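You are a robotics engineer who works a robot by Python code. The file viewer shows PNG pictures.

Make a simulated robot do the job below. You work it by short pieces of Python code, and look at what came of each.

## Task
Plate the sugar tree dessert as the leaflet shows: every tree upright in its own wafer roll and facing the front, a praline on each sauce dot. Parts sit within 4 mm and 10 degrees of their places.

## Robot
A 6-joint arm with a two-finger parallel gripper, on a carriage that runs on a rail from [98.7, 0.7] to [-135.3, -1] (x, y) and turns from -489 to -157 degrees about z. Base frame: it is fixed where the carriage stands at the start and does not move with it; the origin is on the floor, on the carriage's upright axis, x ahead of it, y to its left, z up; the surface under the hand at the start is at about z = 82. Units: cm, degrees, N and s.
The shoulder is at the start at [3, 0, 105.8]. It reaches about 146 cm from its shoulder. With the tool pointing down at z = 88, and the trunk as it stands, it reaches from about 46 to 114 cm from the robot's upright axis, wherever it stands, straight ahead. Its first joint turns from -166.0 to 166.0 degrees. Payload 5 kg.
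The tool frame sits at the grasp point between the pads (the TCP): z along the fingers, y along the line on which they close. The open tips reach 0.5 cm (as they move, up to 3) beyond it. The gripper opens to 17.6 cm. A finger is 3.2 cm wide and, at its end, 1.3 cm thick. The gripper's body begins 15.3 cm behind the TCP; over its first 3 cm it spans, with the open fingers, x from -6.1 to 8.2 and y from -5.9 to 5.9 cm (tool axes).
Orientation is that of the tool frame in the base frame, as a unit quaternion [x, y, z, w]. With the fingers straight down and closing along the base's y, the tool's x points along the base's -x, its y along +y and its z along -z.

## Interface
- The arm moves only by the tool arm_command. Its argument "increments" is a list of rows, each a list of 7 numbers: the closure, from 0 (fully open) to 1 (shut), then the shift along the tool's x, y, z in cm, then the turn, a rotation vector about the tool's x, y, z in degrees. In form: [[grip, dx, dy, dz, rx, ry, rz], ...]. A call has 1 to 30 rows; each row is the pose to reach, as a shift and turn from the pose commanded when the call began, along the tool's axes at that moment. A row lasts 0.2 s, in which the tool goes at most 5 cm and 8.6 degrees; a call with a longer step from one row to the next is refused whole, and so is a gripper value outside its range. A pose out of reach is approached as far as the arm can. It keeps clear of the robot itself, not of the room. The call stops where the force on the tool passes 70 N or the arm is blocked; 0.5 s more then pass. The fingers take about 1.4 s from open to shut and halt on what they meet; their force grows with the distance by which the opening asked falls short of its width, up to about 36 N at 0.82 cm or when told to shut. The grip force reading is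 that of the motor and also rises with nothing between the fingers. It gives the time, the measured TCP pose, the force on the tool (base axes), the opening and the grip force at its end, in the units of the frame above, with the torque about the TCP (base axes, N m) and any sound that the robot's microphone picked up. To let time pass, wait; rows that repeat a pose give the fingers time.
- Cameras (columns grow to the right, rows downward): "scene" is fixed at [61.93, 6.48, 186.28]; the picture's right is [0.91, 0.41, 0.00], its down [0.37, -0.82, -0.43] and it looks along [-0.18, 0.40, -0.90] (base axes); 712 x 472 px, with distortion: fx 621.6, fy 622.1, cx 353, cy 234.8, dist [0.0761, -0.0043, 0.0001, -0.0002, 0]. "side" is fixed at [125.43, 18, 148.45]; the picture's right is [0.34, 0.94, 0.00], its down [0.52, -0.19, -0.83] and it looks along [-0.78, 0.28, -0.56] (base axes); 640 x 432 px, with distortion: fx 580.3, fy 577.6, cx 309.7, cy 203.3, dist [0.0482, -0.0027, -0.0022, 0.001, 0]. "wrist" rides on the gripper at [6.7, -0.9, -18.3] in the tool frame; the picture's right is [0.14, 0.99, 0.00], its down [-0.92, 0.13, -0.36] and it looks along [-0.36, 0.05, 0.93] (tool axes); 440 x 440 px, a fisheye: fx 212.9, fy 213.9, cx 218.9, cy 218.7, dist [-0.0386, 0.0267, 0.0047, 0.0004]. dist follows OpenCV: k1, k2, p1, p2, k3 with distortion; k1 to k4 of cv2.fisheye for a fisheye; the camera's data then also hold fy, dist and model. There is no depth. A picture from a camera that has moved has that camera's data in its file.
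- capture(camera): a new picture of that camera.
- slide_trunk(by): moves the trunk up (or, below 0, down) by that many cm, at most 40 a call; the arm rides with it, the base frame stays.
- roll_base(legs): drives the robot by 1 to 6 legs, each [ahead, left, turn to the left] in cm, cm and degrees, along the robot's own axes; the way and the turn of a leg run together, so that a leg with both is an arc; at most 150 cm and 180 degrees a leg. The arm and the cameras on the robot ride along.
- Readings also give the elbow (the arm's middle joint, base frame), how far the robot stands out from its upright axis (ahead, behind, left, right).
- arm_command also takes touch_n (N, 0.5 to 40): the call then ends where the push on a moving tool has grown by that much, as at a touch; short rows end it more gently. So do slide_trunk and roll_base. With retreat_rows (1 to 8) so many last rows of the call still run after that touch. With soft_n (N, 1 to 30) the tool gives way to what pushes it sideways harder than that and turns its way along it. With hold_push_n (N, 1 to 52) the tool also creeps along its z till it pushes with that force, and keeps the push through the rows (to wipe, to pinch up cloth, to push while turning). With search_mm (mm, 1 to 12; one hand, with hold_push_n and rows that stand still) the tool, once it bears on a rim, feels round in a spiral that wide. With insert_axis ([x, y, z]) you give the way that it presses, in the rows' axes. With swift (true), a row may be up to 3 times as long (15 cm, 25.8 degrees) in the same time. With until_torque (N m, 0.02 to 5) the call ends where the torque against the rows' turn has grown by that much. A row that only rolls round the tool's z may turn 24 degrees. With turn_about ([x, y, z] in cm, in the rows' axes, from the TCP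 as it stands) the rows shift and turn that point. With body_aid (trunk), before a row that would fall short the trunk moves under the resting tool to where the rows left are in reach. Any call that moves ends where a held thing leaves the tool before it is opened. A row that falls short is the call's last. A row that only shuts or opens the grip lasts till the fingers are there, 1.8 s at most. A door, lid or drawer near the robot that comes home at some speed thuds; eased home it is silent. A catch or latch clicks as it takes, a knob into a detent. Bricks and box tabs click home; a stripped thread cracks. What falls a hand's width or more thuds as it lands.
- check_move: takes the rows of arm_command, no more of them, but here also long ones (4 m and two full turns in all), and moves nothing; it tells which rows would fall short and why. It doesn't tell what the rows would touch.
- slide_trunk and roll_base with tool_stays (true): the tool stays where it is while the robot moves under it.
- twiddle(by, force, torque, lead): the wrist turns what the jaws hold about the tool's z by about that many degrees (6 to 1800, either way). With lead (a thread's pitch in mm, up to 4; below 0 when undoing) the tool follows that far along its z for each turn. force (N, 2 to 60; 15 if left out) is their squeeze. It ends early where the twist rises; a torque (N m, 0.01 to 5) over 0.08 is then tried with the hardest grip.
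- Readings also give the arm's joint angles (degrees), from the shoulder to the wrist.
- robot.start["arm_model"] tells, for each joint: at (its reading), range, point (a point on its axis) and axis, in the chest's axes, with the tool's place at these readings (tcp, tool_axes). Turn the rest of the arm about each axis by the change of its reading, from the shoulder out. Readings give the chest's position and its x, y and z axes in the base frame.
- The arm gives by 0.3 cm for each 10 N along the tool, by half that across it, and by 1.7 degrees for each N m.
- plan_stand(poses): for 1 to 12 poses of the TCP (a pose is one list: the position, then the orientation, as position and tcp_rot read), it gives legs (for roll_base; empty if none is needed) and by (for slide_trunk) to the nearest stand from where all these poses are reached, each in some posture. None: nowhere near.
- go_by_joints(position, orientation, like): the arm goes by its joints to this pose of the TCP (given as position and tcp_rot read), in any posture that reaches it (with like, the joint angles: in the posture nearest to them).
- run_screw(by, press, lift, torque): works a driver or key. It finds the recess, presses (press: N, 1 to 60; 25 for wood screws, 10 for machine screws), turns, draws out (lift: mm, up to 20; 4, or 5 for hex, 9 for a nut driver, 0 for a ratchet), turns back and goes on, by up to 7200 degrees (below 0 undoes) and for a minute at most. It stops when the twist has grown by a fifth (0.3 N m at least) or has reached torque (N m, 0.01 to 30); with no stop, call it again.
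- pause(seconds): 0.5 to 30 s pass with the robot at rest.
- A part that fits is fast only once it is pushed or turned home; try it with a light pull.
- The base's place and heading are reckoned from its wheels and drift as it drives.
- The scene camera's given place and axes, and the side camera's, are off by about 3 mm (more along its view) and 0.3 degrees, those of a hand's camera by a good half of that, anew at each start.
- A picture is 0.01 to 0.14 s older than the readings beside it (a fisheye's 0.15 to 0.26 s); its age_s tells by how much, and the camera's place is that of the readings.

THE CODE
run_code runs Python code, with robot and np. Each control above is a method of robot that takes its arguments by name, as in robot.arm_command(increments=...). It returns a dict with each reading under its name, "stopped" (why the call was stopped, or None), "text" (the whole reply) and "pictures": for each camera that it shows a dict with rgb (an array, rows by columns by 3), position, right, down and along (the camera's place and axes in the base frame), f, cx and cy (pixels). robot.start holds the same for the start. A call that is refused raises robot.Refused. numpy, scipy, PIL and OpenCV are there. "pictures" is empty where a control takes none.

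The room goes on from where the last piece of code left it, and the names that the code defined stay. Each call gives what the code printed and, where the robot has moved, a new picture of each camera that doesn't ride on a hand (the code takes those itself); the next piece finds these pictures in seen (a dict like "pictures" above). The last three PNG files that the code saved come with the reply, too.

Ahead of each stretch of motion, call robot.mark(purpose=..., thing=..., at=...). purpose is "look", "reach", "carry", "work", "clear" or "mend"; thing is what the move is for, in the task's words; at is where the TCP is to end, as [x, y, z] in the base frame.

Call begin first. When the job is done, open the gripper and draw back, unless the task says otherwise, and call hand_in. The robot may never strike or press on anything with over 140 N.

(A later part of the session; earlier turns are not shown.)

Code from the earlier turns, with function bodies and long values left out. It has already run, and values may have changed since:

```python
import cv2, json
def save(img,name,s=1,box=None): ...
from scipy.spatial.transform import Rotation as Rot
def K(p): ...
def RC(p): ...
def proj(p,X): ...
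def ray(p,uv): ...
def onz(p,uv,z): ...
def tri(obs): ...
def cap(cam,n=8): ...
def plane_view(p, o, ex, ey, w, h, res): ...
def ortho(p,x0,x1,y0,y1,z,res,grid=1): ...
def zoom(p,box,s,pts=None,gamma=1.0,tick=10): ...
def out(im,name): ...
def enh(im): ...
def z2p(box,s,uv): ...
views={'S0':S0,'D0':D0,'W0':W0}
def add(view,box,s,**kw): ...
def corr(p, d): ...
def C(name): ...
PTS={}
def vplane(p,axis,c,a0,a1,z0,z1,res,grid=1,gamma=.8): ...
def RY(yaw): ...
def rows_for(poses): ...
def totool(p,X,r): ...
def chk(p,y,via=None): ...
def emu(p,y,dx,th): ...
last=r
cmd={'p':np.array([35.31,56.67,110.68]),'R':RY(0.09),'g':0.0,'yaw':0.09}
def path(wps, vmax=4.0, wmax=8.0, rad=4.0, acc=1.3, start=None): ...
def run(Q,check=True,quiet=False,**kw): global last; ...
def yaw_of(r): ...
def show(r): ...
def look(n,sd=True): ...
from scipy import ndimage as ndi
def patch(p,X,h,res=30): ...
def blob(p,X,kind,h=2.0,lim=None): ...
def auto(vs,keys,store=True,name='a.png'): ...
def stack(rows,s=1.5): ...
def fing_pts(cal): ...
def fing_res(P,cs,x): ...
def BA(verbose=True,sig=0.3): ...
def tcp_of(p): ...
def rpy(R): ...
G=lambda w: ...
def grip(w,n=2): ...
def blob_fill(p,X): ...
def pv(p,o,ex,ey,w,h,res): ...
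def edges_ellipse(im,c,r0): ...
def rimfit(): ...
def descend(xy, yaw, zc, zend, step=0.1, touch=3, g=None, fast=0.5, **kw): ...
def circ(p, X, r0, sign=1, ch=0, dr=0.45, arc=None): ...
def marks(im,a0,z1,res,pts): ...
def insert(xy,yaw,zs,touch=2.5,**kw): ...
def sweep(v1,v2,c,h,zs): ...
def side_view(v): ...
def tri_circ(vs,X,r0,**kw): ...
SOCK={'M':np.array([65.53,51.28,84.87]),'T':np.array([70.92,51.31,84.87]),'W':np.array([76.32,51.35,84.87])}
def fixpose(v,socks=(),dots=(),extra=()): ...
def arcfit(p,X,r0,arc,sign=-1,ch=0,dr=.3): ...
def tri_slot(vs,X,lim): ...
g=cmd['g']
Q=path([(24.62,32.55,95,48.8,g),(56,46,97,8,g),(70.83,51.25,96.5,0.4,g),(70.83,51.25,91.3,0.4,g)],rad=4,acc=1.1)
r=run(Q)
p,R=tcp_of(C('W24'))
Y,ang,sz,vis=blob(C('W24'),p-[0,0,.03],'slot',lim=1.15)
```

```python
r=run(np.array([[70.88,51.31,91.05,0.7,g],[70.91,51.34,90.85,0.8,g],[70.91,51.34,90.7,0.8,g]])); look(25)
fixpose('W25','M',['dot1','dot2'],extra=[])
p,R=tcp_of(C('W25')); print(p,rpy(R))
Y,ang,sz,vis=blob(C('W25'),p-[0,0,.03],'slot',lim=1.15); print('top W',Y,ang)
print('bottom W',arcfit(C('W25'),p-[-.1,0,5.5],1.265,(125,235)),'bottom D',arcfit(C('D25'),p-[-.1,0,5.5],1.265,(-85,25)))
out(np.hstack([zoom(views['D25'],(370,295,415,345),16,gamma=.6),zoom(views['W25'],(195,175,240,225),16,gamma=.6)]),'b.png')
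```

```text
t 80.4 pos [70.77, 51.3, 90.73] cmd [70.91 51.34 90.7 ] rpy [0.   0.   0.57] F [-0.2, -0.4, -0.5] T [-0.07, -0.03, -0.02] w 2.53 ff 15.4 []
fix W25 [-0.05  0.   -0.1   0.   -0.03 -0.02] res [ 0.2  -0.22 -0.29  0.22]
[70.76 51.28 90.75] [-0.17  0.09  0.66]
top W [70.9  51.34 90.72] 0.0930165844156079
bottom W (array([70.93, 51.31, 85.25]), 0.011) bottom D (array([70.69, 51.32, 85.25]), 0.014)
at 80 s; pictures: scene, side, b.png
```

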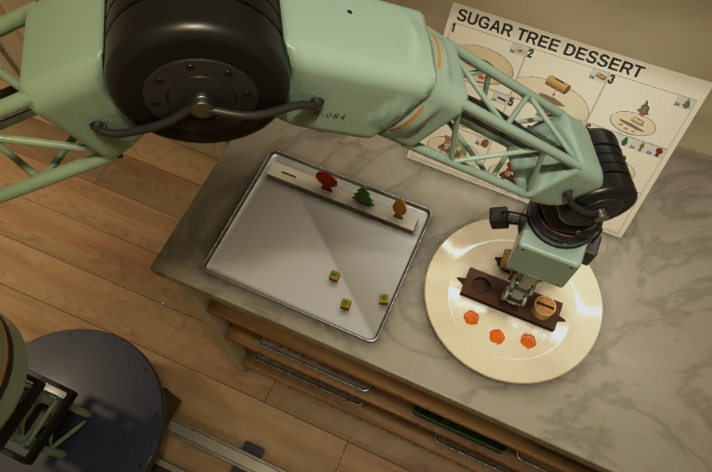

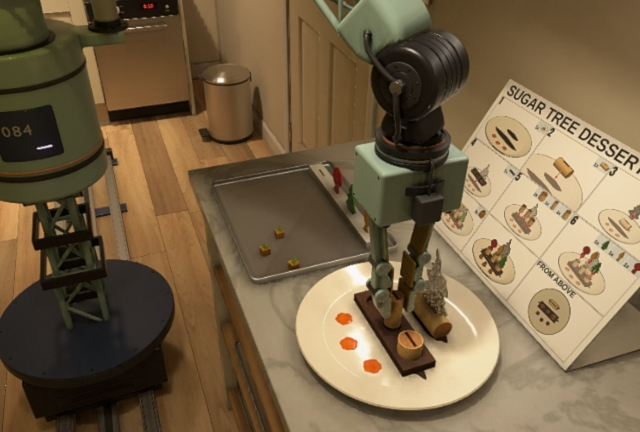

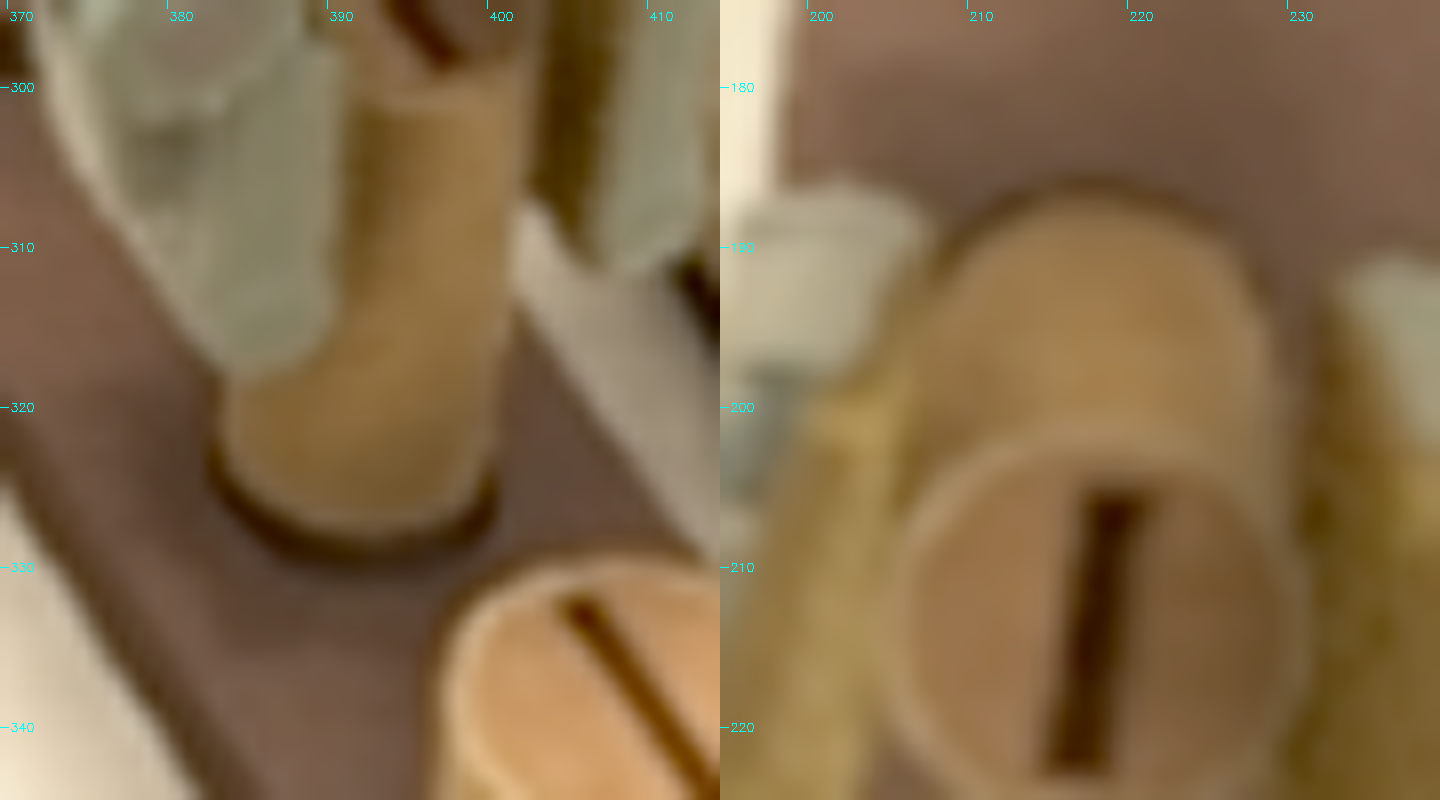

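```python
zs=list(np.arange(90.58,89.0,-.12))
r=insert((70.93,51.32),0.8,zs,touch=2.5); look(26)
fixpose('W26','M',['dot1','dot2'])
p,R=tcp_of(C('W26')); print(p,rpy(R))
Y,ang,sz,vis=blob(C('W26'),p-[0,0,.03],'slot',lim=1.15); print('top W',Y,ang)
out(np.hstack([zoom(views['D26'],(370,295,415,345),16,gamma=.6),zoom(views['W26'],(195,175,240,225),16,gamma=.6)]),'b.png')
```

```text
STOPPED stopped in row 13: the force on the tool changed by as much as was asked; the commanded pose now lies on the row's line, as far along as the tool got
t 83.4 pos [70.84, 51.36, 89.37] cmd [70.84 51.36 89.37] rpy [0.   0.11 0.57] F [0.0, 0.4, 0.7] T [-0.01, -0.01, -0.01] w 2.53 ff 15.3 []
fix W26 [ 0.02 -0.12 -0.07  0.05  0.    0.01] res [ 0.13 -0.15 -0.12  0.02]
[70.77 51.3  89.54] [-0.11  0.15  0.72]
top W [70.91 51.36 89.51] 0.233524921908014
at 83 s; pictures: scene, side, b.png
```

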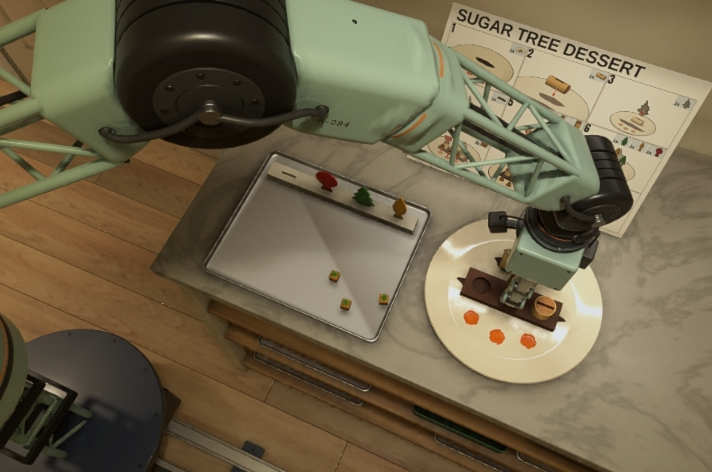

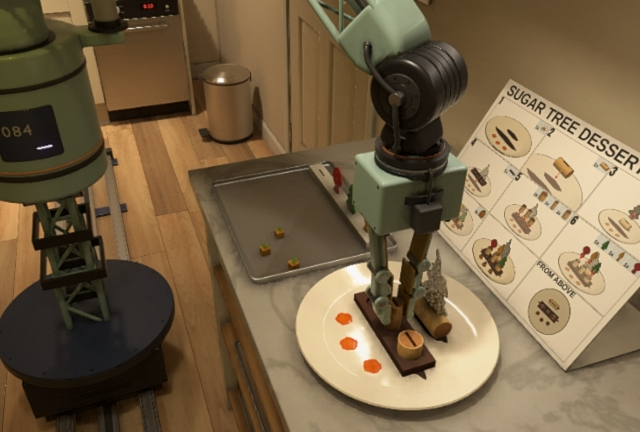

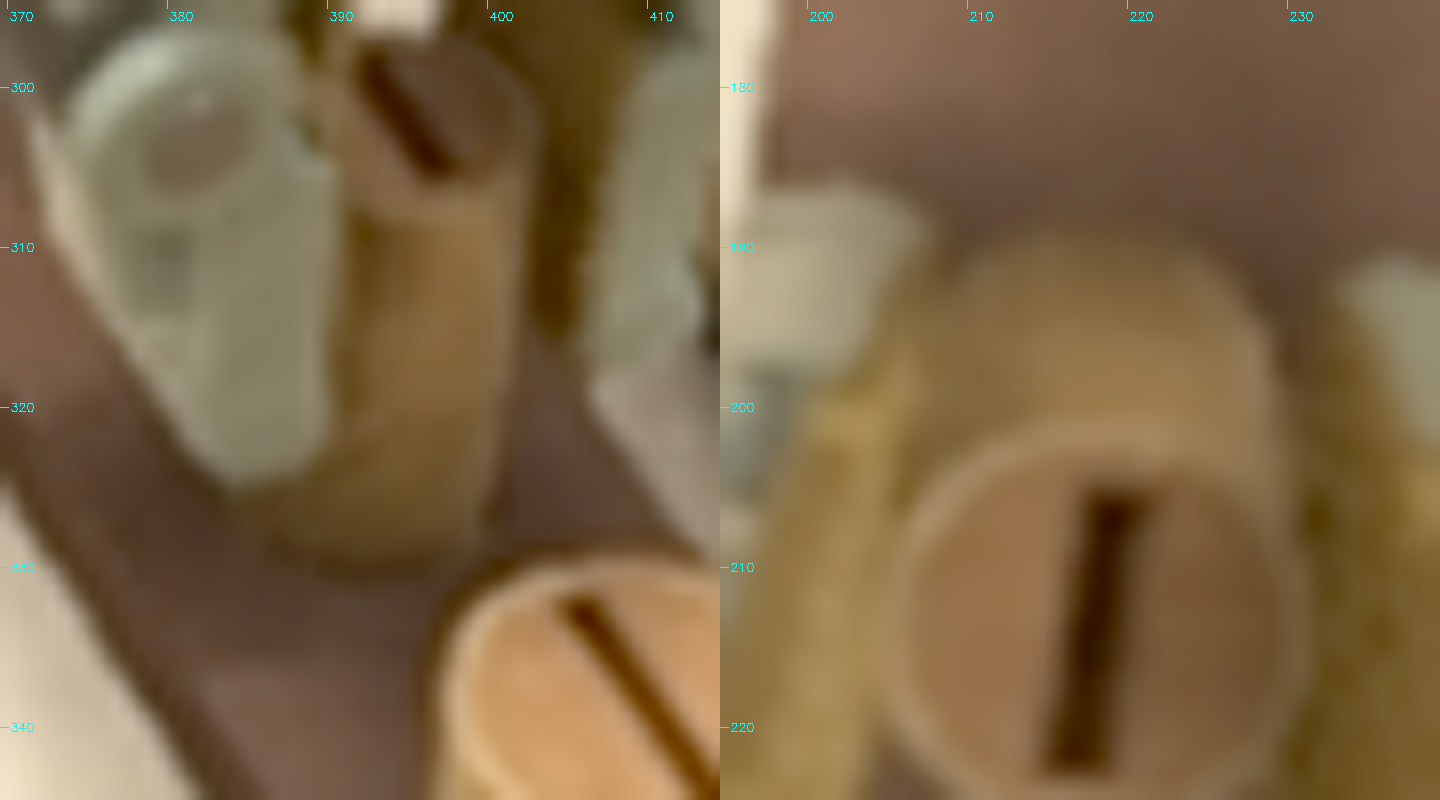

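```python
robot.mark(purpose='clear',thing='thin wafer roll',at=[70.9,51.3,95])
r=grip(3.5,1)
robot.mark(purpose='reach',thing='medium wafer roll',at=[25.5,71.7,87.2])
Q=path([(70.93,51.3,97.5,0.8,G(3.5)),(58,52,98.5,0,G(3.8)),(25.52,71.66,97,-5.3,G(4.3)),(25.52,71.66,91,-5.3,G(4.3))],rad=3.5); print(len(Q))
r=run(Q); print(r['joint angles']); look(27)
p,R=tcp_of(C('W27')); print(p,rpy(R))
Y,ang,sz,vis=blob(C('W27'),PTS['rM'],'slot',lim=1.35); print(Y,ang,sz,Y-p)
print(tri_slot(['S27','D27'],[76.3,51.3,87.2],1.6)); print(tri_slot(['S27','D27'],[70.9,51.3,89.4],1.15)); print(tri_circ(['S27','D27'],SOCK['M'],1.58))
out(zoom(views['W27'],(140,130,300,280),7),'a.png')
out(zoom(views['D27'],(330,240,480,400),7,gamma=.7),'b.png')
```

```text
t 84.2 pos [70.78, 51.47, 89.3] cmd [70.93 51.32 89.37] rpy [0.   0.   0.57] F [-0.2, 0.2, 0.0] T [0.0, 0.02, 0.0] w 3.52 ff 0.1 ['mean force: [-0.16, 0.41, 0.31]']
19
STOPPED stopped in row 17: the arm was blocked (forearm on something outside); the commanded pose is now the measured one
t 88.2 pos [29.36, 68.77, 96.86] cmd [29.36 68.77 96.86] rpy [-0.56 -0.26 -5.61] F [1.4, -2.6, -0.4] T [0.5, 0.1, -0.01] w 4.24 ff 0.1 []
[-59.6, 47.0, 0.0, 99.1, -1.1, 34.3, 65.9]
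[29.34 68.64 96.85] [-0.71 -0.26 -5.58]
[25.35 71.6  86.76] -6.2225207332475065 [2.1  0.43] [ -4.     2.96 -10.09]
(array([76.2 , 51.24, 87.22]), [array([-0.,  0.]), array([ 0., -0.])], [(np.float64(0.5), array([2.83, 0.42])), (np.float64(0.7), array([2.82, 0.4 ]))])
(array([70.82, 51.35, 89.49]), [array([-0.,  0.]), array([ 0., -0.])], [(np.float64(0.3), array([1.79, 0.41])), (np.float64(1.0), array([1.71, 0.39]))])
(array([65.52, 51.27, 84.86]), [array([-0.,  0.]), array([ 0., -0.])], [(np.float64(1.58), np.float64(0.019)), (np.float64(1.57), np.float64(0.013))])
at 88 s; hardest press of base, trunk or arm so far: 54 N; pictures: scene, side, a.png, b.png
```

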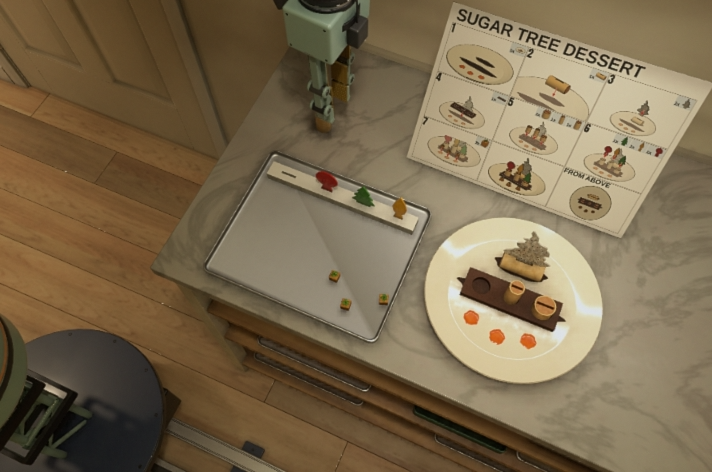

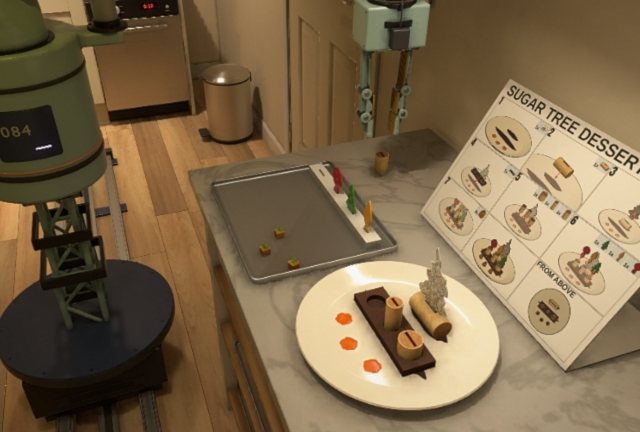

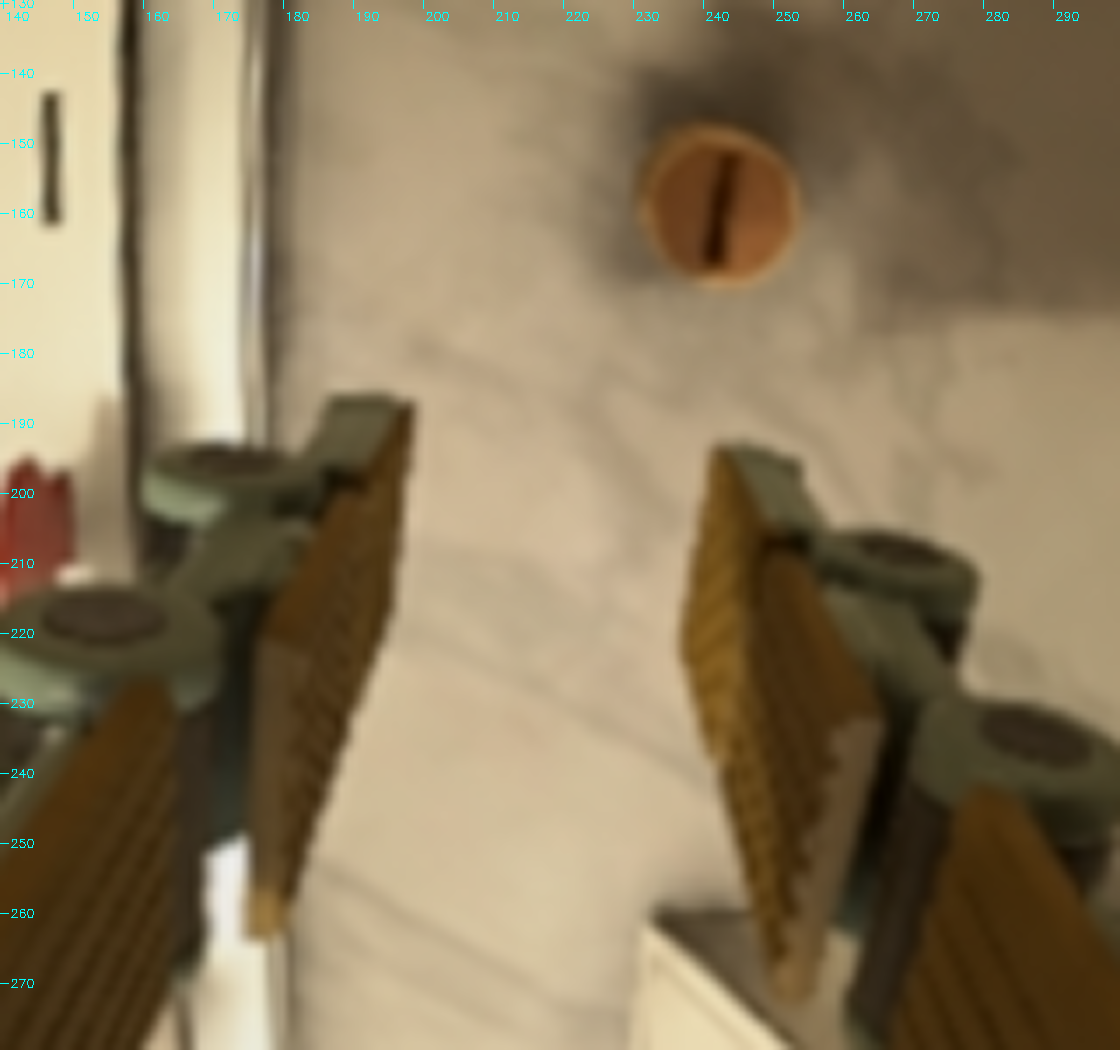

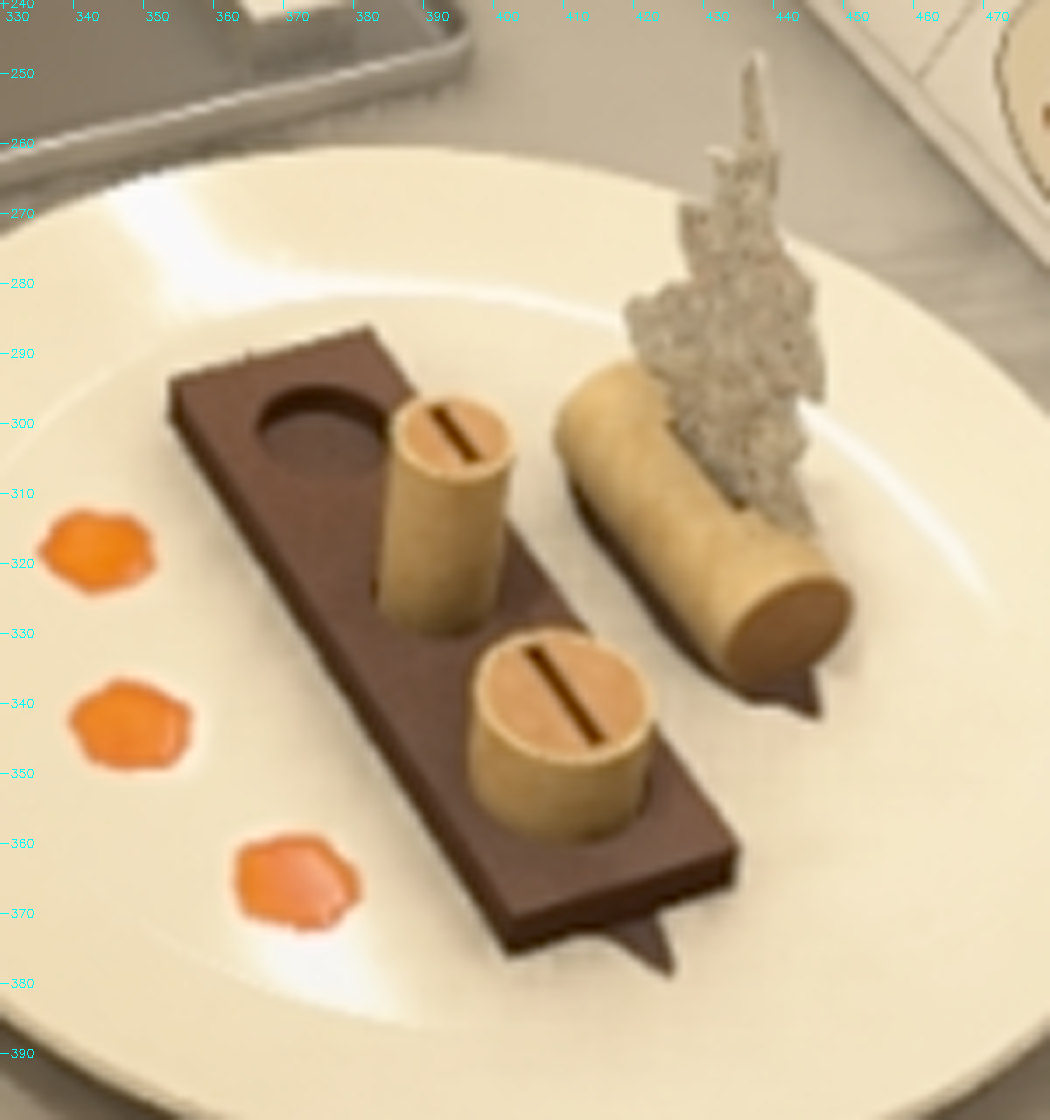

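```python
print(last['text'])
def arm(p,ch=125.7):
    sh=np.array([-14.65+3,-0.07,ch]); w=np.array(p,float)+[0,0,33.3]
    d=w-sh; r=np.hypot(d[0],d[1]); az=np.arctan2(d[1],d[0]); L=np.hypot(r,d[2]); a=np.arccos((65.1**2+L*L-47.3**2)/(2*65.1*L))+np.arctan2(d[2],r)
    e=sh+65.1*np.array([np.cos(a)*np.cos(az),np.cos(a)*np.sin(az),np.sin(a)]); return e,w
pc=np.array(last['position']); e0,w0=arm(pc); print('contact',e0,w0)
def gap(p,ch):
    # change of distance from the forearm's axis to a possible edge along x that touches at share t of the forearm now
    d0=(w0-e0)[1:]; n0=np.array([-d0[1],d0[0]])/np.linalg.norm(d0); o=[]
    e,w=arm(p,ch); 
    for t in (0,.15,.3,.5,.7,1.0):
        E=(e0+(w0-e0)*t)[1:]+n0*9
        d=(w-e)[1:]; s=np.clip((E-e[1:])@d/(d@d),0,1); o.append(np.linalg.norm(E-e[1:]-s*d)-9)
    return np.array(o)
print('edges',[ (e0+(w0-e0)*t)[1:]+np.array([36.5,25.2])/44.35*9 for t in (0,.15,.3,.5,.7,1.0)])
for nm,p,ch in [('start',[50.1,56.7,110.7],125.7),('start2',[35.3,56.7,110.7],125.7),('W up',[35.45,66.78,97],125.7),('W low',[35.45,66.78,86.6],125.7),('tree up',[24.9,58.15,102],125.7),('plate up',[71,57.8,104],125.7),
  ('down5',pc-[0,0,5],125.7),('M91',[25.5,71.7,91],125.7),('M87',[25.5,71.7,87.2],125.7),('here-10',pc,115.7),('here-15',pc,110.7),('M91-10',[25.5,71.7,91],115.7),('M87-10',[25.5,71.7,87.2],115.7),('M91-15',[25.5,71.7,91],110.7),('M87-15',[25.5,71.7,87.2],110.7),('M97-15',[25.5,71.7,97],110.7),('M91-20',[25.5,71.7,91],105.7)]:
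    print(nm,gap(p,ch),arm(p,ch)[0])
out(zoom(views['W27'],(0,0,440,440),3,tick=20,gamma=.7),'a.png')
```

```text
t: 88.2
position: [29.36, 68.77, 96.86]
tcp_rot: [0.049, 0.999, -0.005, 0.002]
contact_force: [1.4, -2.6, -0.4]
ft_torque: [0.5, 0.1, -0.01]
width: 4.24
finger_force: 0.1
joint angles: [-59.6, 47.0, 0.0, 99.1, -1.1, 34.3, 65.9]
elbow: [13.97, 43.22, 166.63]
joints allow a turn about the tool's z of: [100.0, -230.0]
the forearm leant on something, up to 58 N
trunk travel left (down, up): [-22.4, 12.6]
robot x, y, heading: [-15.15, -0.39, -0.3]
stands out: [136.6, 143.7, 76.5, 24.7]
chest position: [-14.7, -0.19, 125.59]
chest axes: [[1.0, -0.0024, -0.0002], [0.0024, 1.0, 0.0013], [0.0002, -0.0013, 1.0]]
hardest press of base, trunk or arm so far: 54 N
stops so far: 1
stopped in row 17: the arm was blocked (forearm on something outside); the commanded pose is now the measured one
contact [ 14.13  43.21 166.93] [ 29.36  68.77 130.16]
edges [array([ 50.62, 172.05]), array([ 54.45, 166.53]), array([ 58.29, 161.01]), array([ 63.4 , 153.66]), array([ 68.51, 146.31]), array([ 76.18, 135.27])]
start [ 5.53  4.61  3.7   2.47  3.02 12.32] [ 22.04  30.9  172.  ]
start2 [ 3.54  3.15  2.76  2.23  3.02 12.32] [ 13.79  30.69 177.13]
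W up [1.74 1.71 1.68 1.65 1.61 1.63] [ 17.71  41.6  166.19]
W low [4.69 2.48 3.05 4.05 5.06 6.57] [ 20.44  45.48 159.37]
tree up [2.31 2.97 3.64 4.52 5.4  9.01] [ 11.07  36.12 174.81]
plate up [14.34 12.27 10.19  7.42  4.99  9.47] [ 35.47  32.92 156.18]
down5 [0.85 0.25 0.66 1.21 1.76 2.58] [ 15.38  45.3  163.77]
M91 [ 0.74 -1.08 -0.78 -0.37  0.03  0.64] [ 12.92  47.39 162.87]
M87 [ 2.94 -0.63 -0.51  0.27  1.05  2.22] [ 13.71  48.93 160.25]
here-10 [6.16 5.22 4.29 3.04 1.79 0.  ] [ 11.61  38.97 162.32]
here-15 [9.49 8.04 6.58 4.64 2.7  0.  ] [ 10.38  36.92 159.53]
M91-10 [6.08 4.55 4.   3.27 2.53 1.44] [ 10.71  43.13 158.97]
M87-10 [7.35 4.73 4.37 4.09 3.81 3.4 ] [ 11.56  44.77 156.8 ]
M91-15 [9.26 7.65 6.62 5.25 3.87 1.81] [  9.59  40.97 156.55]
M87-15 [10.19  7.8   7.08  6.2   5.32  3.99] [ 10.44  42.61 154.62]
M97-15 [ 8.65  7.01  5.36  3.17  0.98 -2.3 ] [  8.3   38.47 159.23]
M91-20 [12.7  10.88  9.34  7.29  5.24  2.16] [  8.51  38.87 153.81]
at 88 s; hardest press of base, trunk or arm so far: 54 N; pictures: a.png
```

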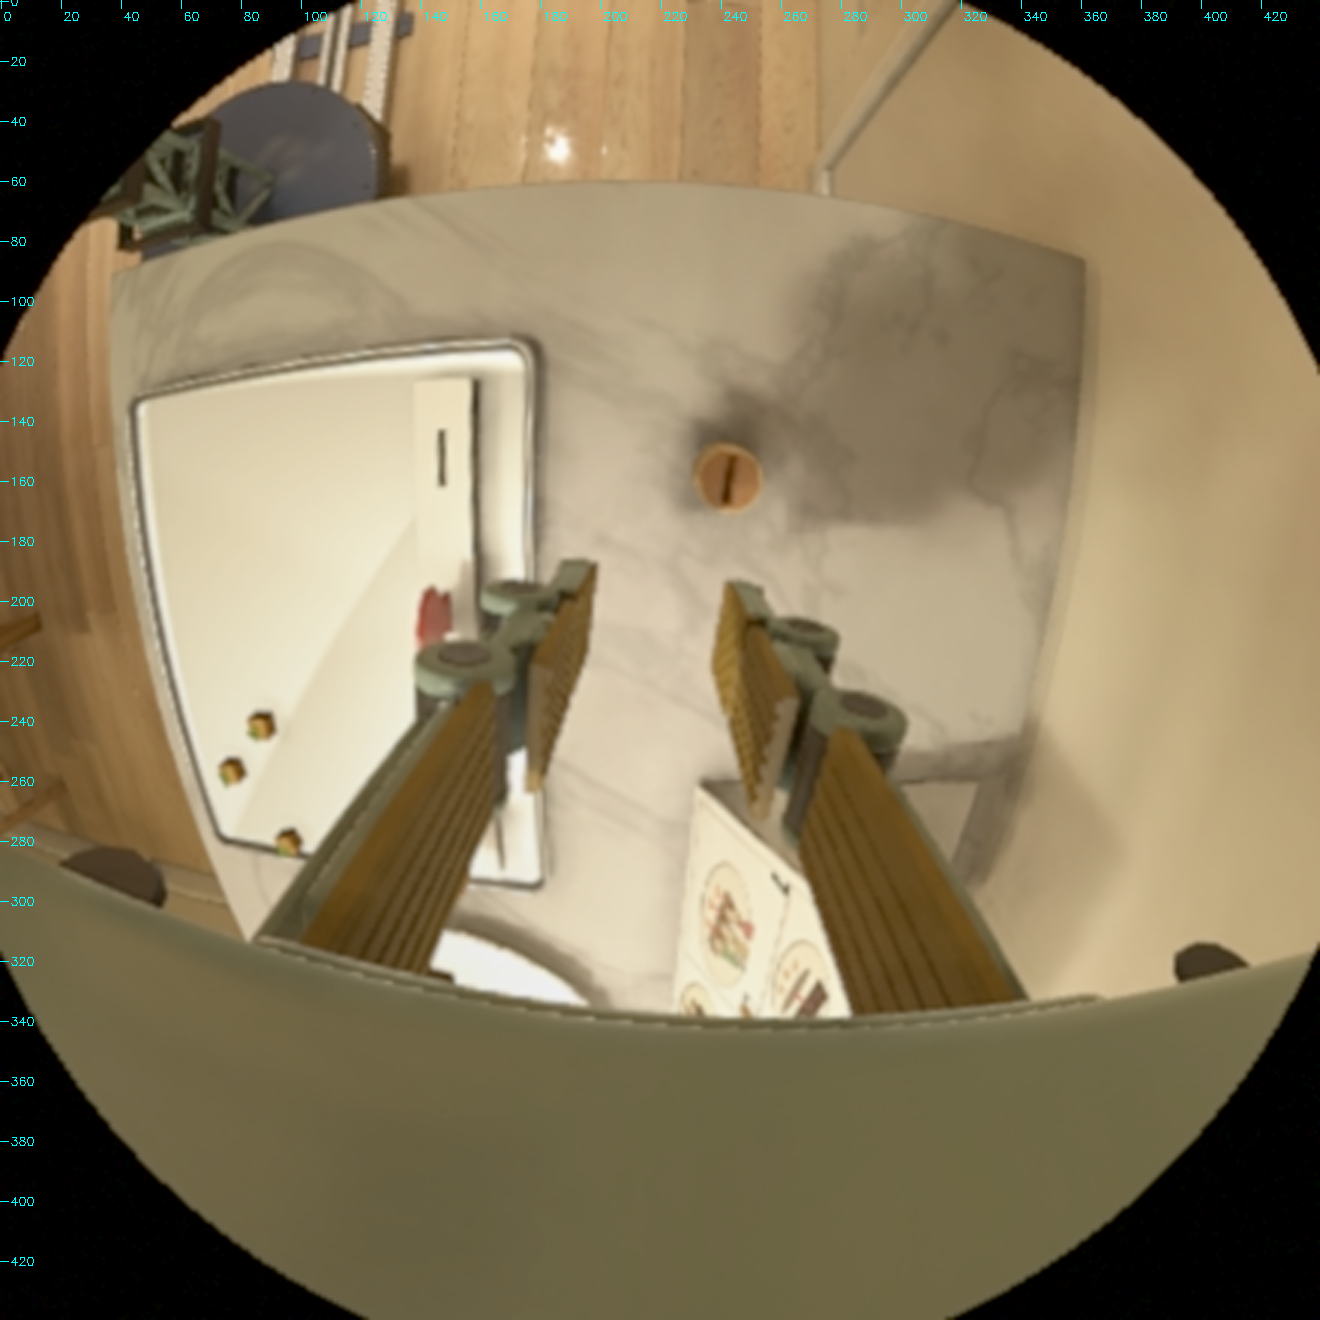

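```python
cmd.update(p=np.array(last['position'],float),R=Rot.from_quat(last['tcp_rot']).as_matrix(),yaw=-5.6,g=G(4.3))
robot.mark(purpose='mend',thing='forearm clear of what it met overhead',at=[30,67,93])
r=run(path([(30,67,93,-5.6,G(4.3))],vmax=1.6)); print(r['text'])
for nm,p,y in [('M',[25.5,71.7,87],-5),('Mup',[27,69,95],-5),('red',[32.8,57.8,101],0),('redl',[32.8,57.8,89],0),('p1',[41.4,42.9,85.5],0),('p1up',[41.4,42.9,98],0),('p2',[45.4,38.9,98],0),('plate',[76.3,51.3,104],0),('dot',[76,45.6,86],0)]:
    print(nm,chk(np.array(p)+[0,0,15],y)[:120])
```

```text
t 89.5 pos [29.92, 66.96, 93.08] cmd [30. 67. 93.] rpy [-0.12  0.11 -5.5 ] F [0.1, 0.1, -0.4] T [0.01, 0.0, -0.03] w 4.24 ff 0.0 []
t: 89.5
position: [29.92, 66.96, 93.08]
tcp_rot: [0.048, 0.999, -0.001, -0.001]
contact_force: [0.1, 0.1, -0.4]
ft_torque: [0.01, 0.0, -0.03]
width: 4.24
finger_force: 0.0
joint angles: [-58.4, 48.9, 0.0, 101.6, -0.2, 29.7, 63.9]
elbow: [15.69, 44.23, 164.94]
joints allow a turn about the tool's z of: [110.0, -230.0]
the forearm leant on something, up to 23 N
trunk travel left (down, up): [-22.4, 12.6]
robot x, y, heading: [-15.14, -0.39, -0.4]
stands out: [136.6, 143.7, 74.4, 24.7]
chest position: [-14.7, -0.13, 125.68]
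chest axes: [[1.0, -0.003, 0.0], [0.003, 1.0, 0.0001], [0.0, -0.0001, 1.0]]
hardest press of base, trunk or arm so far: 54 N
stops so far: 1
M every row is in reach
Mup every row is in reach
red every row is in reach
redl every row is in reach
p1 every row is in reach
p1up every row is in reach
p2 every row is in reach
plate every row is in reach
dot every row is in reach
at 90 s; hardest press of base, trunk or arm so far: 54 N; pictures: scene, side
```

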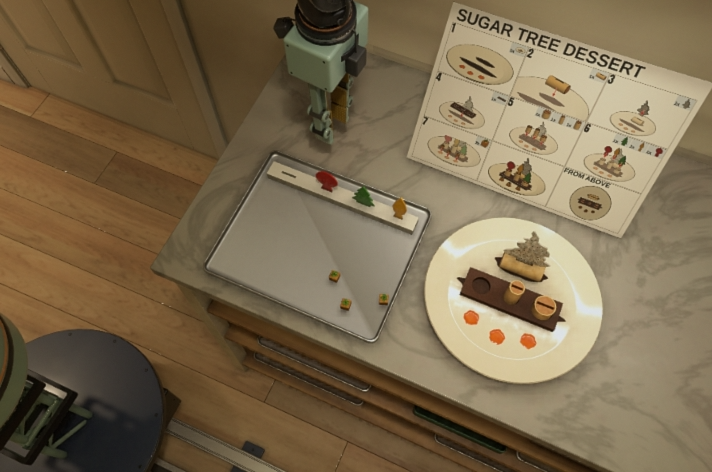

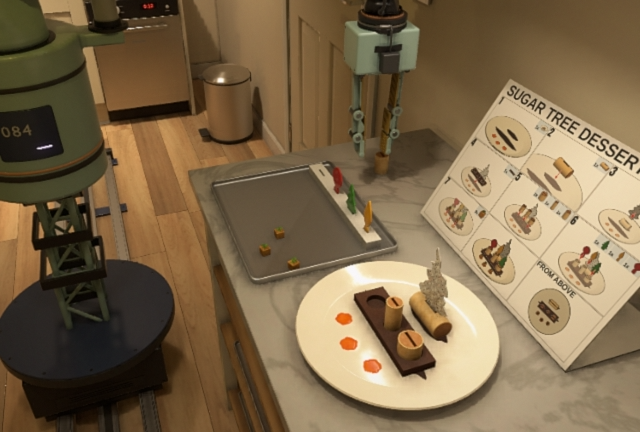

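```python
for nm,p,y in [('M',[25.5,71.7,87],-5),('red',[32.8,57.8,101],0),('red2',[34,53,101],0),('p1up',[41.4,42.9,98],0),('p2',[45.4,38.9,98],0),('plate',[76.3,51.3,104],0)]:
    t=chk(np.array(p)+[0,0,18],y); assert 'every row' in t,(nm,t)
robot.mark(purpose='mend',thing='forearm clear of what it met overhead',at=[30,67,93])
r=robot.slide_trunk(by=-18,tool_stays=True); last=r; print(r['text'])
assert not r['stopped'] and 'leant' not in r['text']
cmd['p']=0.5*(cmd['p']+np.array(r['position']))
robot.mark(purpose='reach',thing='medium wafer roll',at=[25.5,71.7,87.2])
r=run(path([(25.52,71.7,92,-5.7,G(4.3)),(25.52,71.7,90.5,-5.7,G(4.3))],vmax=1.2,rad=1.5,acc=.7)); print(r['text']); look(28)
p,R=tcp_of(C('W28')); print(p,rpy(R))
Y,ang,sz,vis=blob(C('W28'),PTS['rM'],'slot',lim=1.35); print(Y,ang,sz,Y-p)
out(zoom(views['W28'],(140,130,300,280),7,gamma=.7),'a.png')
```

```text
t: 92.9
position: [29.93, 66.97, 93.13]
tcp_rot: [0.048, 0.999, -0.001, 0.0]
contact_force: [0.4, -0.2, 0.0]
ft_torque: [-0.03, 0.0, 0.02]
width: 4.24
finger_force: 0.0
joint angles: [-58.4, 37.2, 0.0, 98.3, -0.2, 44.5, 63.8]
elbow: [10.94, 36.32, 156.83]
trunk travel left (down, up): [-4.4, 30.6]
robot x, y, heading: [-15.14, -0.39, -0.4]
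stands out: [136.6, 143.7, 74.5, 24.7]
chest position: [-14.69, -0.11, 107.81]
chest axes: [[1.0, -0.003, 0.0], [0.003, 1.0, 0.0], [0.0, 0.0, 1.0]]
hardest press of base, trunk or arm so far: 54 N
stops so far: 1
t 94.9 pos [25.5, 71.68, 90.44] cmd [25.52 71.7  90.5 ] rpy [-0.23 -0.01 -5.5 ] F [-0.4, -0.7, -0.1] T [-0.02, -0.02, 0.04] w 4.24 ff 0.0 []
t: 94.9
position: [25.5, 71.68, 90.44]
tcp_rot: [0.048, 0.999, -0.002, 0.0]
contact_force: [-0.4, -0.7, -0.1]
ft_torque: [-0.02, -0.02, 0.04]
width: 4.24
finger_force: 0.0
joint angles: [-62.8, 40.0, 0.0, 96.4, -0.2, 43.8, 68.3]
elbow: [8.89, 40.0, 154.49]
joints allow a turn about the tool's z of: [100.0, -240.0]
trunk travel left (down, up): [-4.4, 30.6]
robot x, y, heading: [-15.14, -0.39, -0.4]
stands out: [136.6, 143.7, 79.1, 24.7]
chest position: [-14.69, -0.1, 107.8]
chest axes: [[1.0, -0.003, 0.0], [0.003, 1.0, -0.0001], [0.0, 0.0001, 1.0]]
hardest press of base, trunk or arm so far: 54 N
stops so far: 1
[25.42 71.48 90.37] [-0.3   0.01 -5.48]
[25.09 71.34 86.76] 7.235311677305788 [2.13 1.02] [-0.33 -0.14 -3.61]
at 95 s; hardest press of base, trunk or arm so far: 54 N; pictures: scene, side, a.png
```

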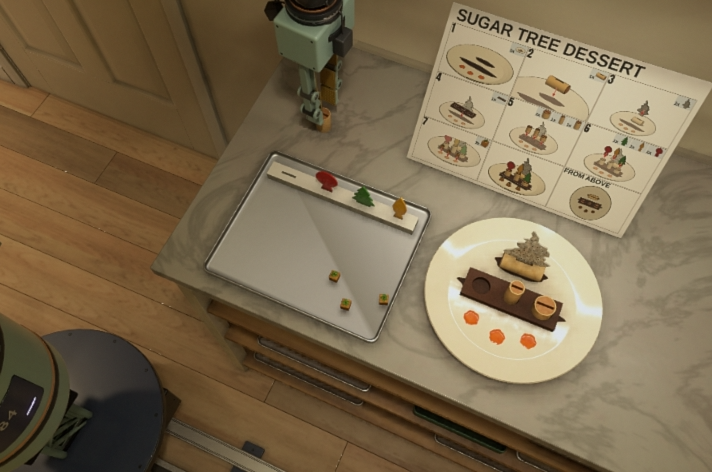

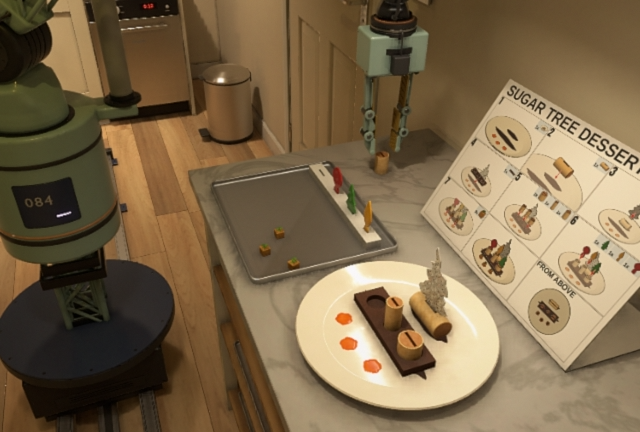

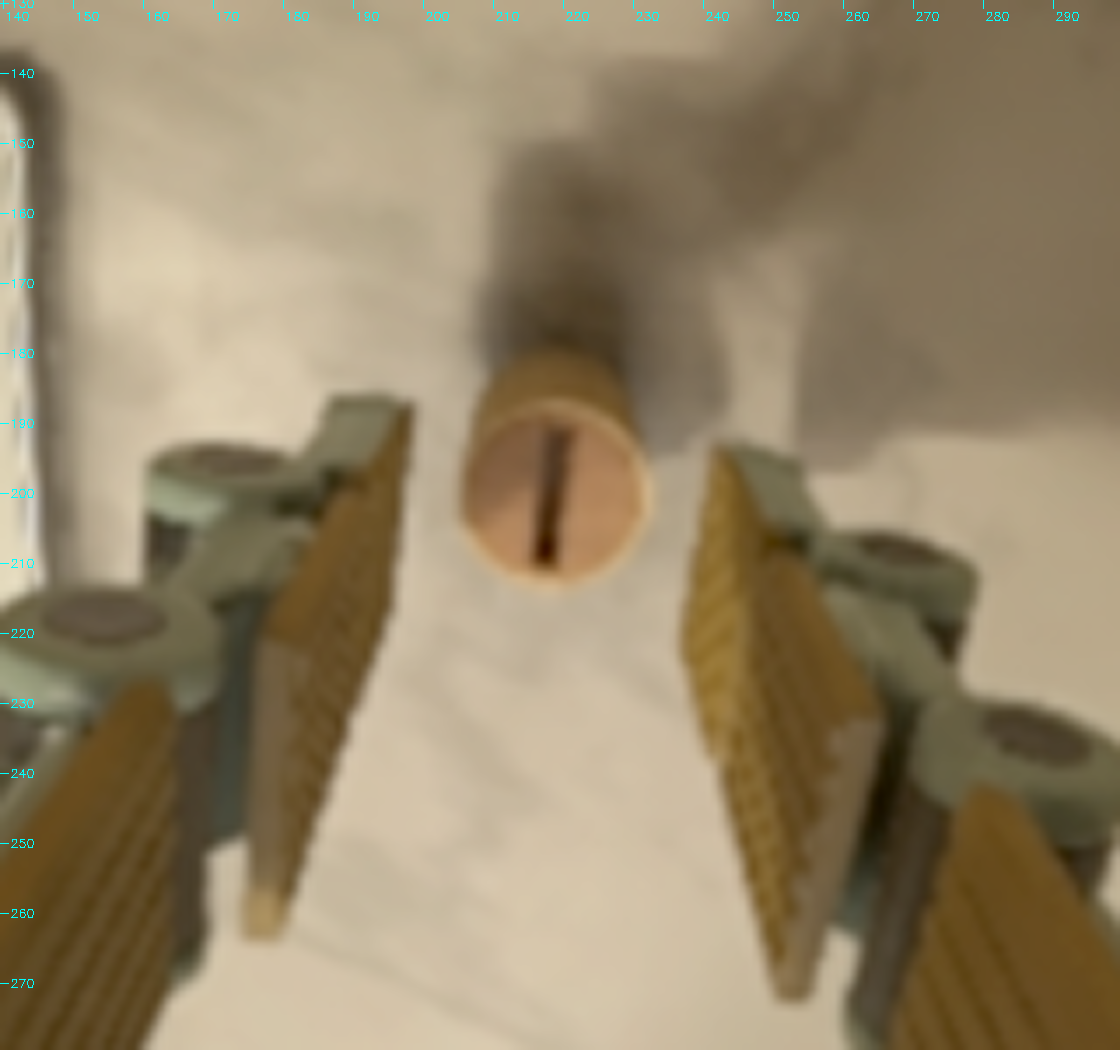

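```python
def slot(p,X,lim):
    im,xx,yy=patch(p,X,2.0); v=im[...,0]; k=cv2.getStructuringElement(cv2.MORPH_ELLIPSE,(25,25))
    cl=cv2.morphologyEx(v,cv2.MORPH_CLOSE,k); d=1-v/np.maximum(cl,1); near=np.hypot(xx,yy)<0.6
    m=(d>np.percentile(d[near],97)*.5)&(np.hypot(xx,yy)<lim); lab,n=ndi.label(m); m=lab==lab.ravel()[np.argmax(np.where(near,d,-1))]
    x=xx[m];y=yy[m]; w,V=np.linalg.eigh(np.cov(x,y)); ang=(np.degrees(np.arctan2(V[1,1],V[0,1]))+90)%180-90
    return np.r_[X[0]+x.mean(),X[1]+y.mean(),X[2]],ang,np.sqrt(12*w[::-1])
Y,ang,sz=slot(C('W28'),np.array([25.42,71.55,86.76]),1.4); print(Y,ang,sz,Y-p)
d=(Y-p)[:2]; assert np.abs(d).max()<.3
r=run(path([(25.52+d[0]*.7,71.7+d[1]*.7,87.2,-5.8,G(4.0))],vmax=1.2,acc=.8)); assert not r['stopped'] and 'leant' not in r['text']
r=grip(2.52,2)
look(29)
p,R=tcp_of(C('W29')); print(p,rpy(R))
Y,ang,sz=slot(C('W29'),p-[0,0,.42],1.4); print(Y,ang,sz,R.T@(Y-p))
out(zoom(views['W29'],(160,150,280,260),9,gamma=.7),'a.png')
for q in ([25.5,71.7,91],[27,68.5,95],[30,65,98],[40,57,99]): print(q,gap(q,107.8))
```

```text
[25.52 71.49 86.76] -3.356920893974575 [2.07 0.35] [ 0.09  0.01 -3.61]
t 96.3 pos [25.61, 71.75, 87.17] cmd [25.59 71.71 87.2 ] rpy [-0.34 -0.02 -5.84] F [-0.3, 0.2, 0.4] T [0.02, -0.04, 0.0] w 4.06 ff 0.0 []
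t 97.3 pos [25.61, 71.75, 87.17] cmd [25.59 71.71 87.2 ] rpy [-0.34 -0.02 -5.84] F [0.7, 0.4, -0.6] T [0.01, -0.01, 0.01] w 2.99 ff 17.2 ['mean force: [-0.26, -0.25, -0.17]']
[25.54 71.65 87.17] [-0.46  0.06 -5.83]
[25.53 71.62 86.75] -3.949659632591647 [2.25 0.35] [ 0.   -0.02  0.42]
[25.5, 71.7, 91] [11.23  9.51  8.19  6.42  4.66  2.02]
[27, 68.5, 95] [11.22  9.73  8.25  6.27  4.3   1.37]
[30, 65, 98] [11.92 10.34  8.76  6.66  4.55  2.85]
[40, 57, 99] [14.9  13.65 12.4  10.73  9.06 10.39]
at 97 s; hardest press of base, trunk or arm so far: 54 N; pictures: scene, side, a.png
```

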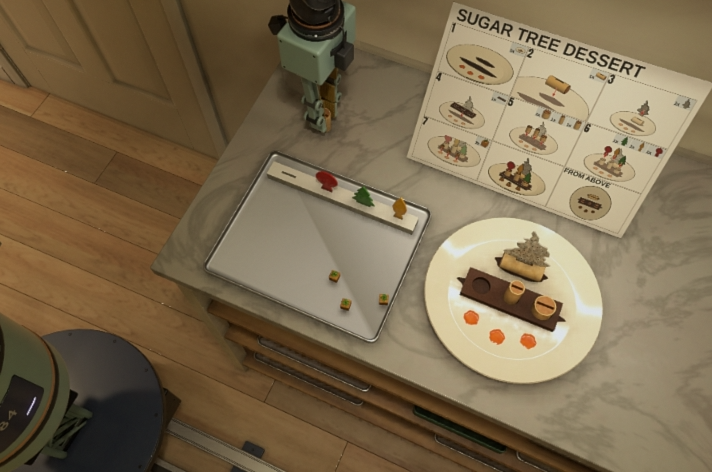

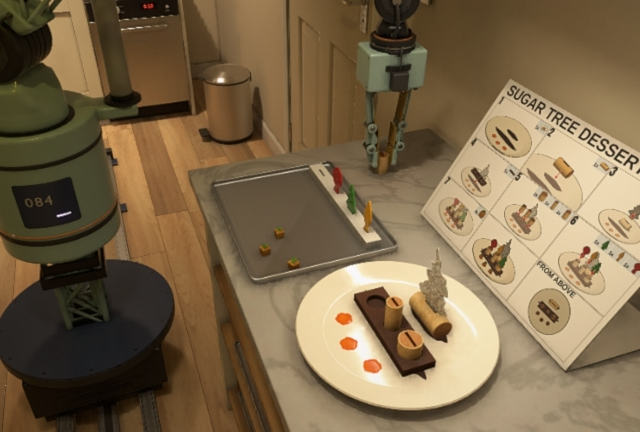

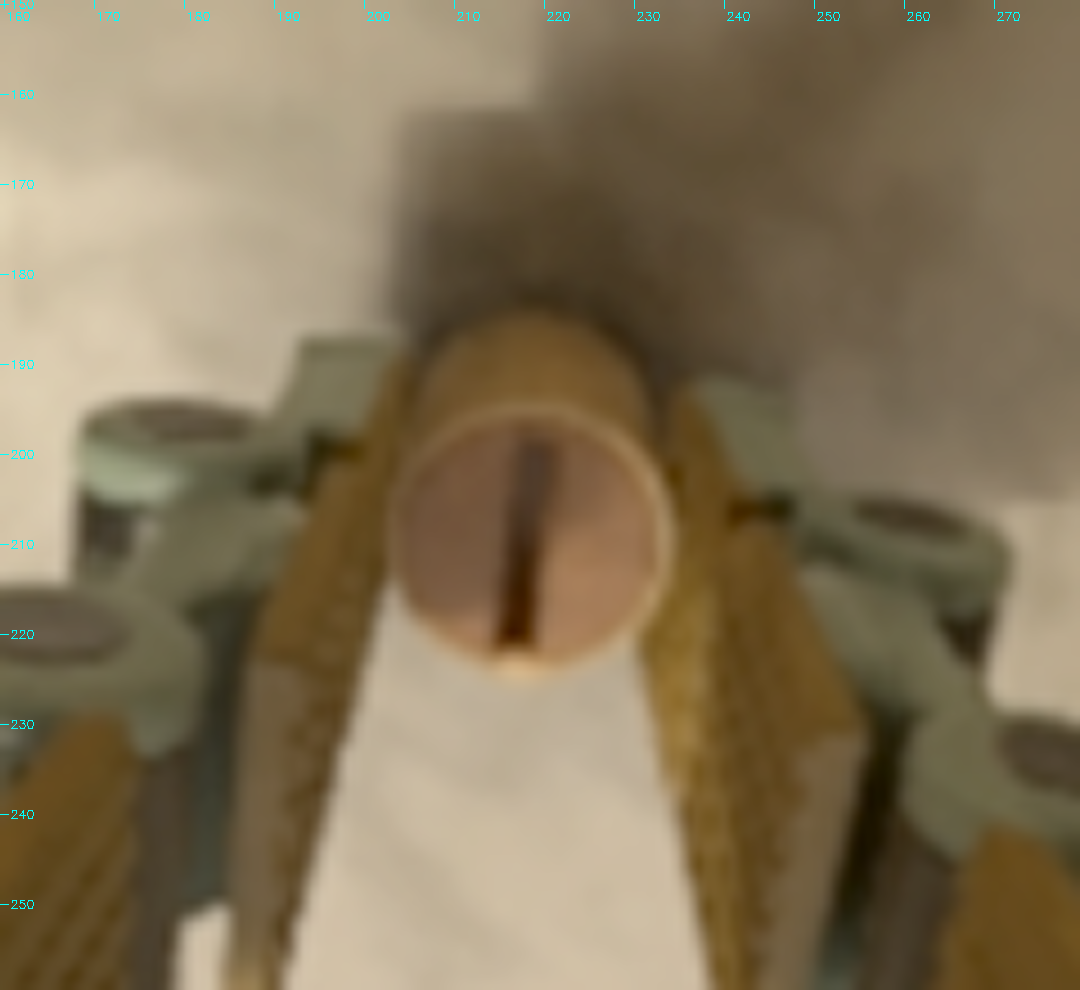

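```python
g=cmd['g']
robot.mark(purpose='carry',thing='medium wafer roll',at=[65.52,51.27,88.6])
Q=path([(25.59,71.7,90.5,-5.8,g),(29.5,64,98.3,-5,g),(56,51.8,98.5,-0.5,g),(65.56,51.29,95,0,g),(65.56,51.29,90.15,0,g)],rad=3.5,acc=1.0,vmax=3.6); print(len(Q),np.min([gap(q[:3],107.8) for q in Q],0))
r=run(Q); print(r['text']); look(30)
TOP={'W':np.array([76.2,51.24,87.22]),'T':np.array([70.82,51.35,89.49])}
ex_=[(TOP[k],proj(C('W30'),slot(C('W30'),TOP[k],l)[0])[0]) for k,l in(('T',1.15),)]
fixpose('W30','',['dot1'],extra=ex_)
p,R=tcp_of(C('W30')); print(p,rpy(R))
print('top W',slot(C('W30'),p-[0,0,.42],1.4)); print('top D',slot(C('D30'),p-[0,0,.42],1.4))
print('bottom W',arcfit(C('W30'),p-[0,0,4.72],1.5,(125,235)),'bottom D',arcfit(C('D30'),p-[0,0,4.72],1.5,(-85,25)))
out(zoom(views['W30'],(130,120,310,290),7),'a.png')
out(np.hstack([zoom(views['D30'],(350,265,405,320),14,gamma=.7),zoom(views['S30'],(455,255,510,310),14,gamma=.7)]),'b.png')
```

```text
20 [11.19  9.63  8.42  6.69  4.96  2.25]
t 101.8 pos [65.45, 51.22, 90.3] cmd [65.56 51.29 90.15] rpy [-0.23 -0.12 -0.23] F [0.0, 0.2, 0.1] T [-0.01, -0.01, -0.04] w 2.99 ff 17.0 []
t: 101.8
position: [65.45, 51.22, 90.3]
tcp_rot: [0.002, 1.0, -0.002, 0.001]
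contact_force: [0.0, 0.2, 0.1]
ft_torque: [-0.01, -0.01, -0.04]
width: 2.99
finger_force: 17.0
joint angles: [-33.9, 48.9, 0.0, 76.7, -0.3, 54.5, 34.1]
elbow: [31.62, 28.69, 147.14]
joints allow a turn about the tool's z of: [130.0, -200.0]
trunk travel left (down, up): [-4.4, 30.6]
robot x, y, heading: [-15.14, -0.39, -0.4]
stands out: [136.6, 143.7, 58.6, 24.7]
chest position: [-14.7, -0.12, 107.8]
chest axes: [[1.0, -0.003, 0.0001], [0.003, 1.0, 0.0], [-0.0001, 0.0, 1.0]]
hardest press of base, trunk or arm so far: 54 N
stops so far: 1
fix W30 [ 0.06 -0.05  0.01  0.02  0.02 -0.  ] res [ 0.06 -0.05]
[65.35 51.29 90.2 ] [-0.24 -0.07 -0.15]
top W (array([65.24, 51.31, 89.78]), np.float64(0.681194718772332), array([2.2 , 0.37]))
top D (array([65.2 , 51.27, 89.78]), np.float64(1.7422245204026865), array([2.18, 0.38]))
bottom W (array([65.23, 51.31, 85.48]), 0.009) bottom D (array([65.2 , 51.27, 85.48]), 0.02)
at 102 s; hardest press of base, trunk or arm so far: 54 N; pictures: scene, side, a.png, b.png
```

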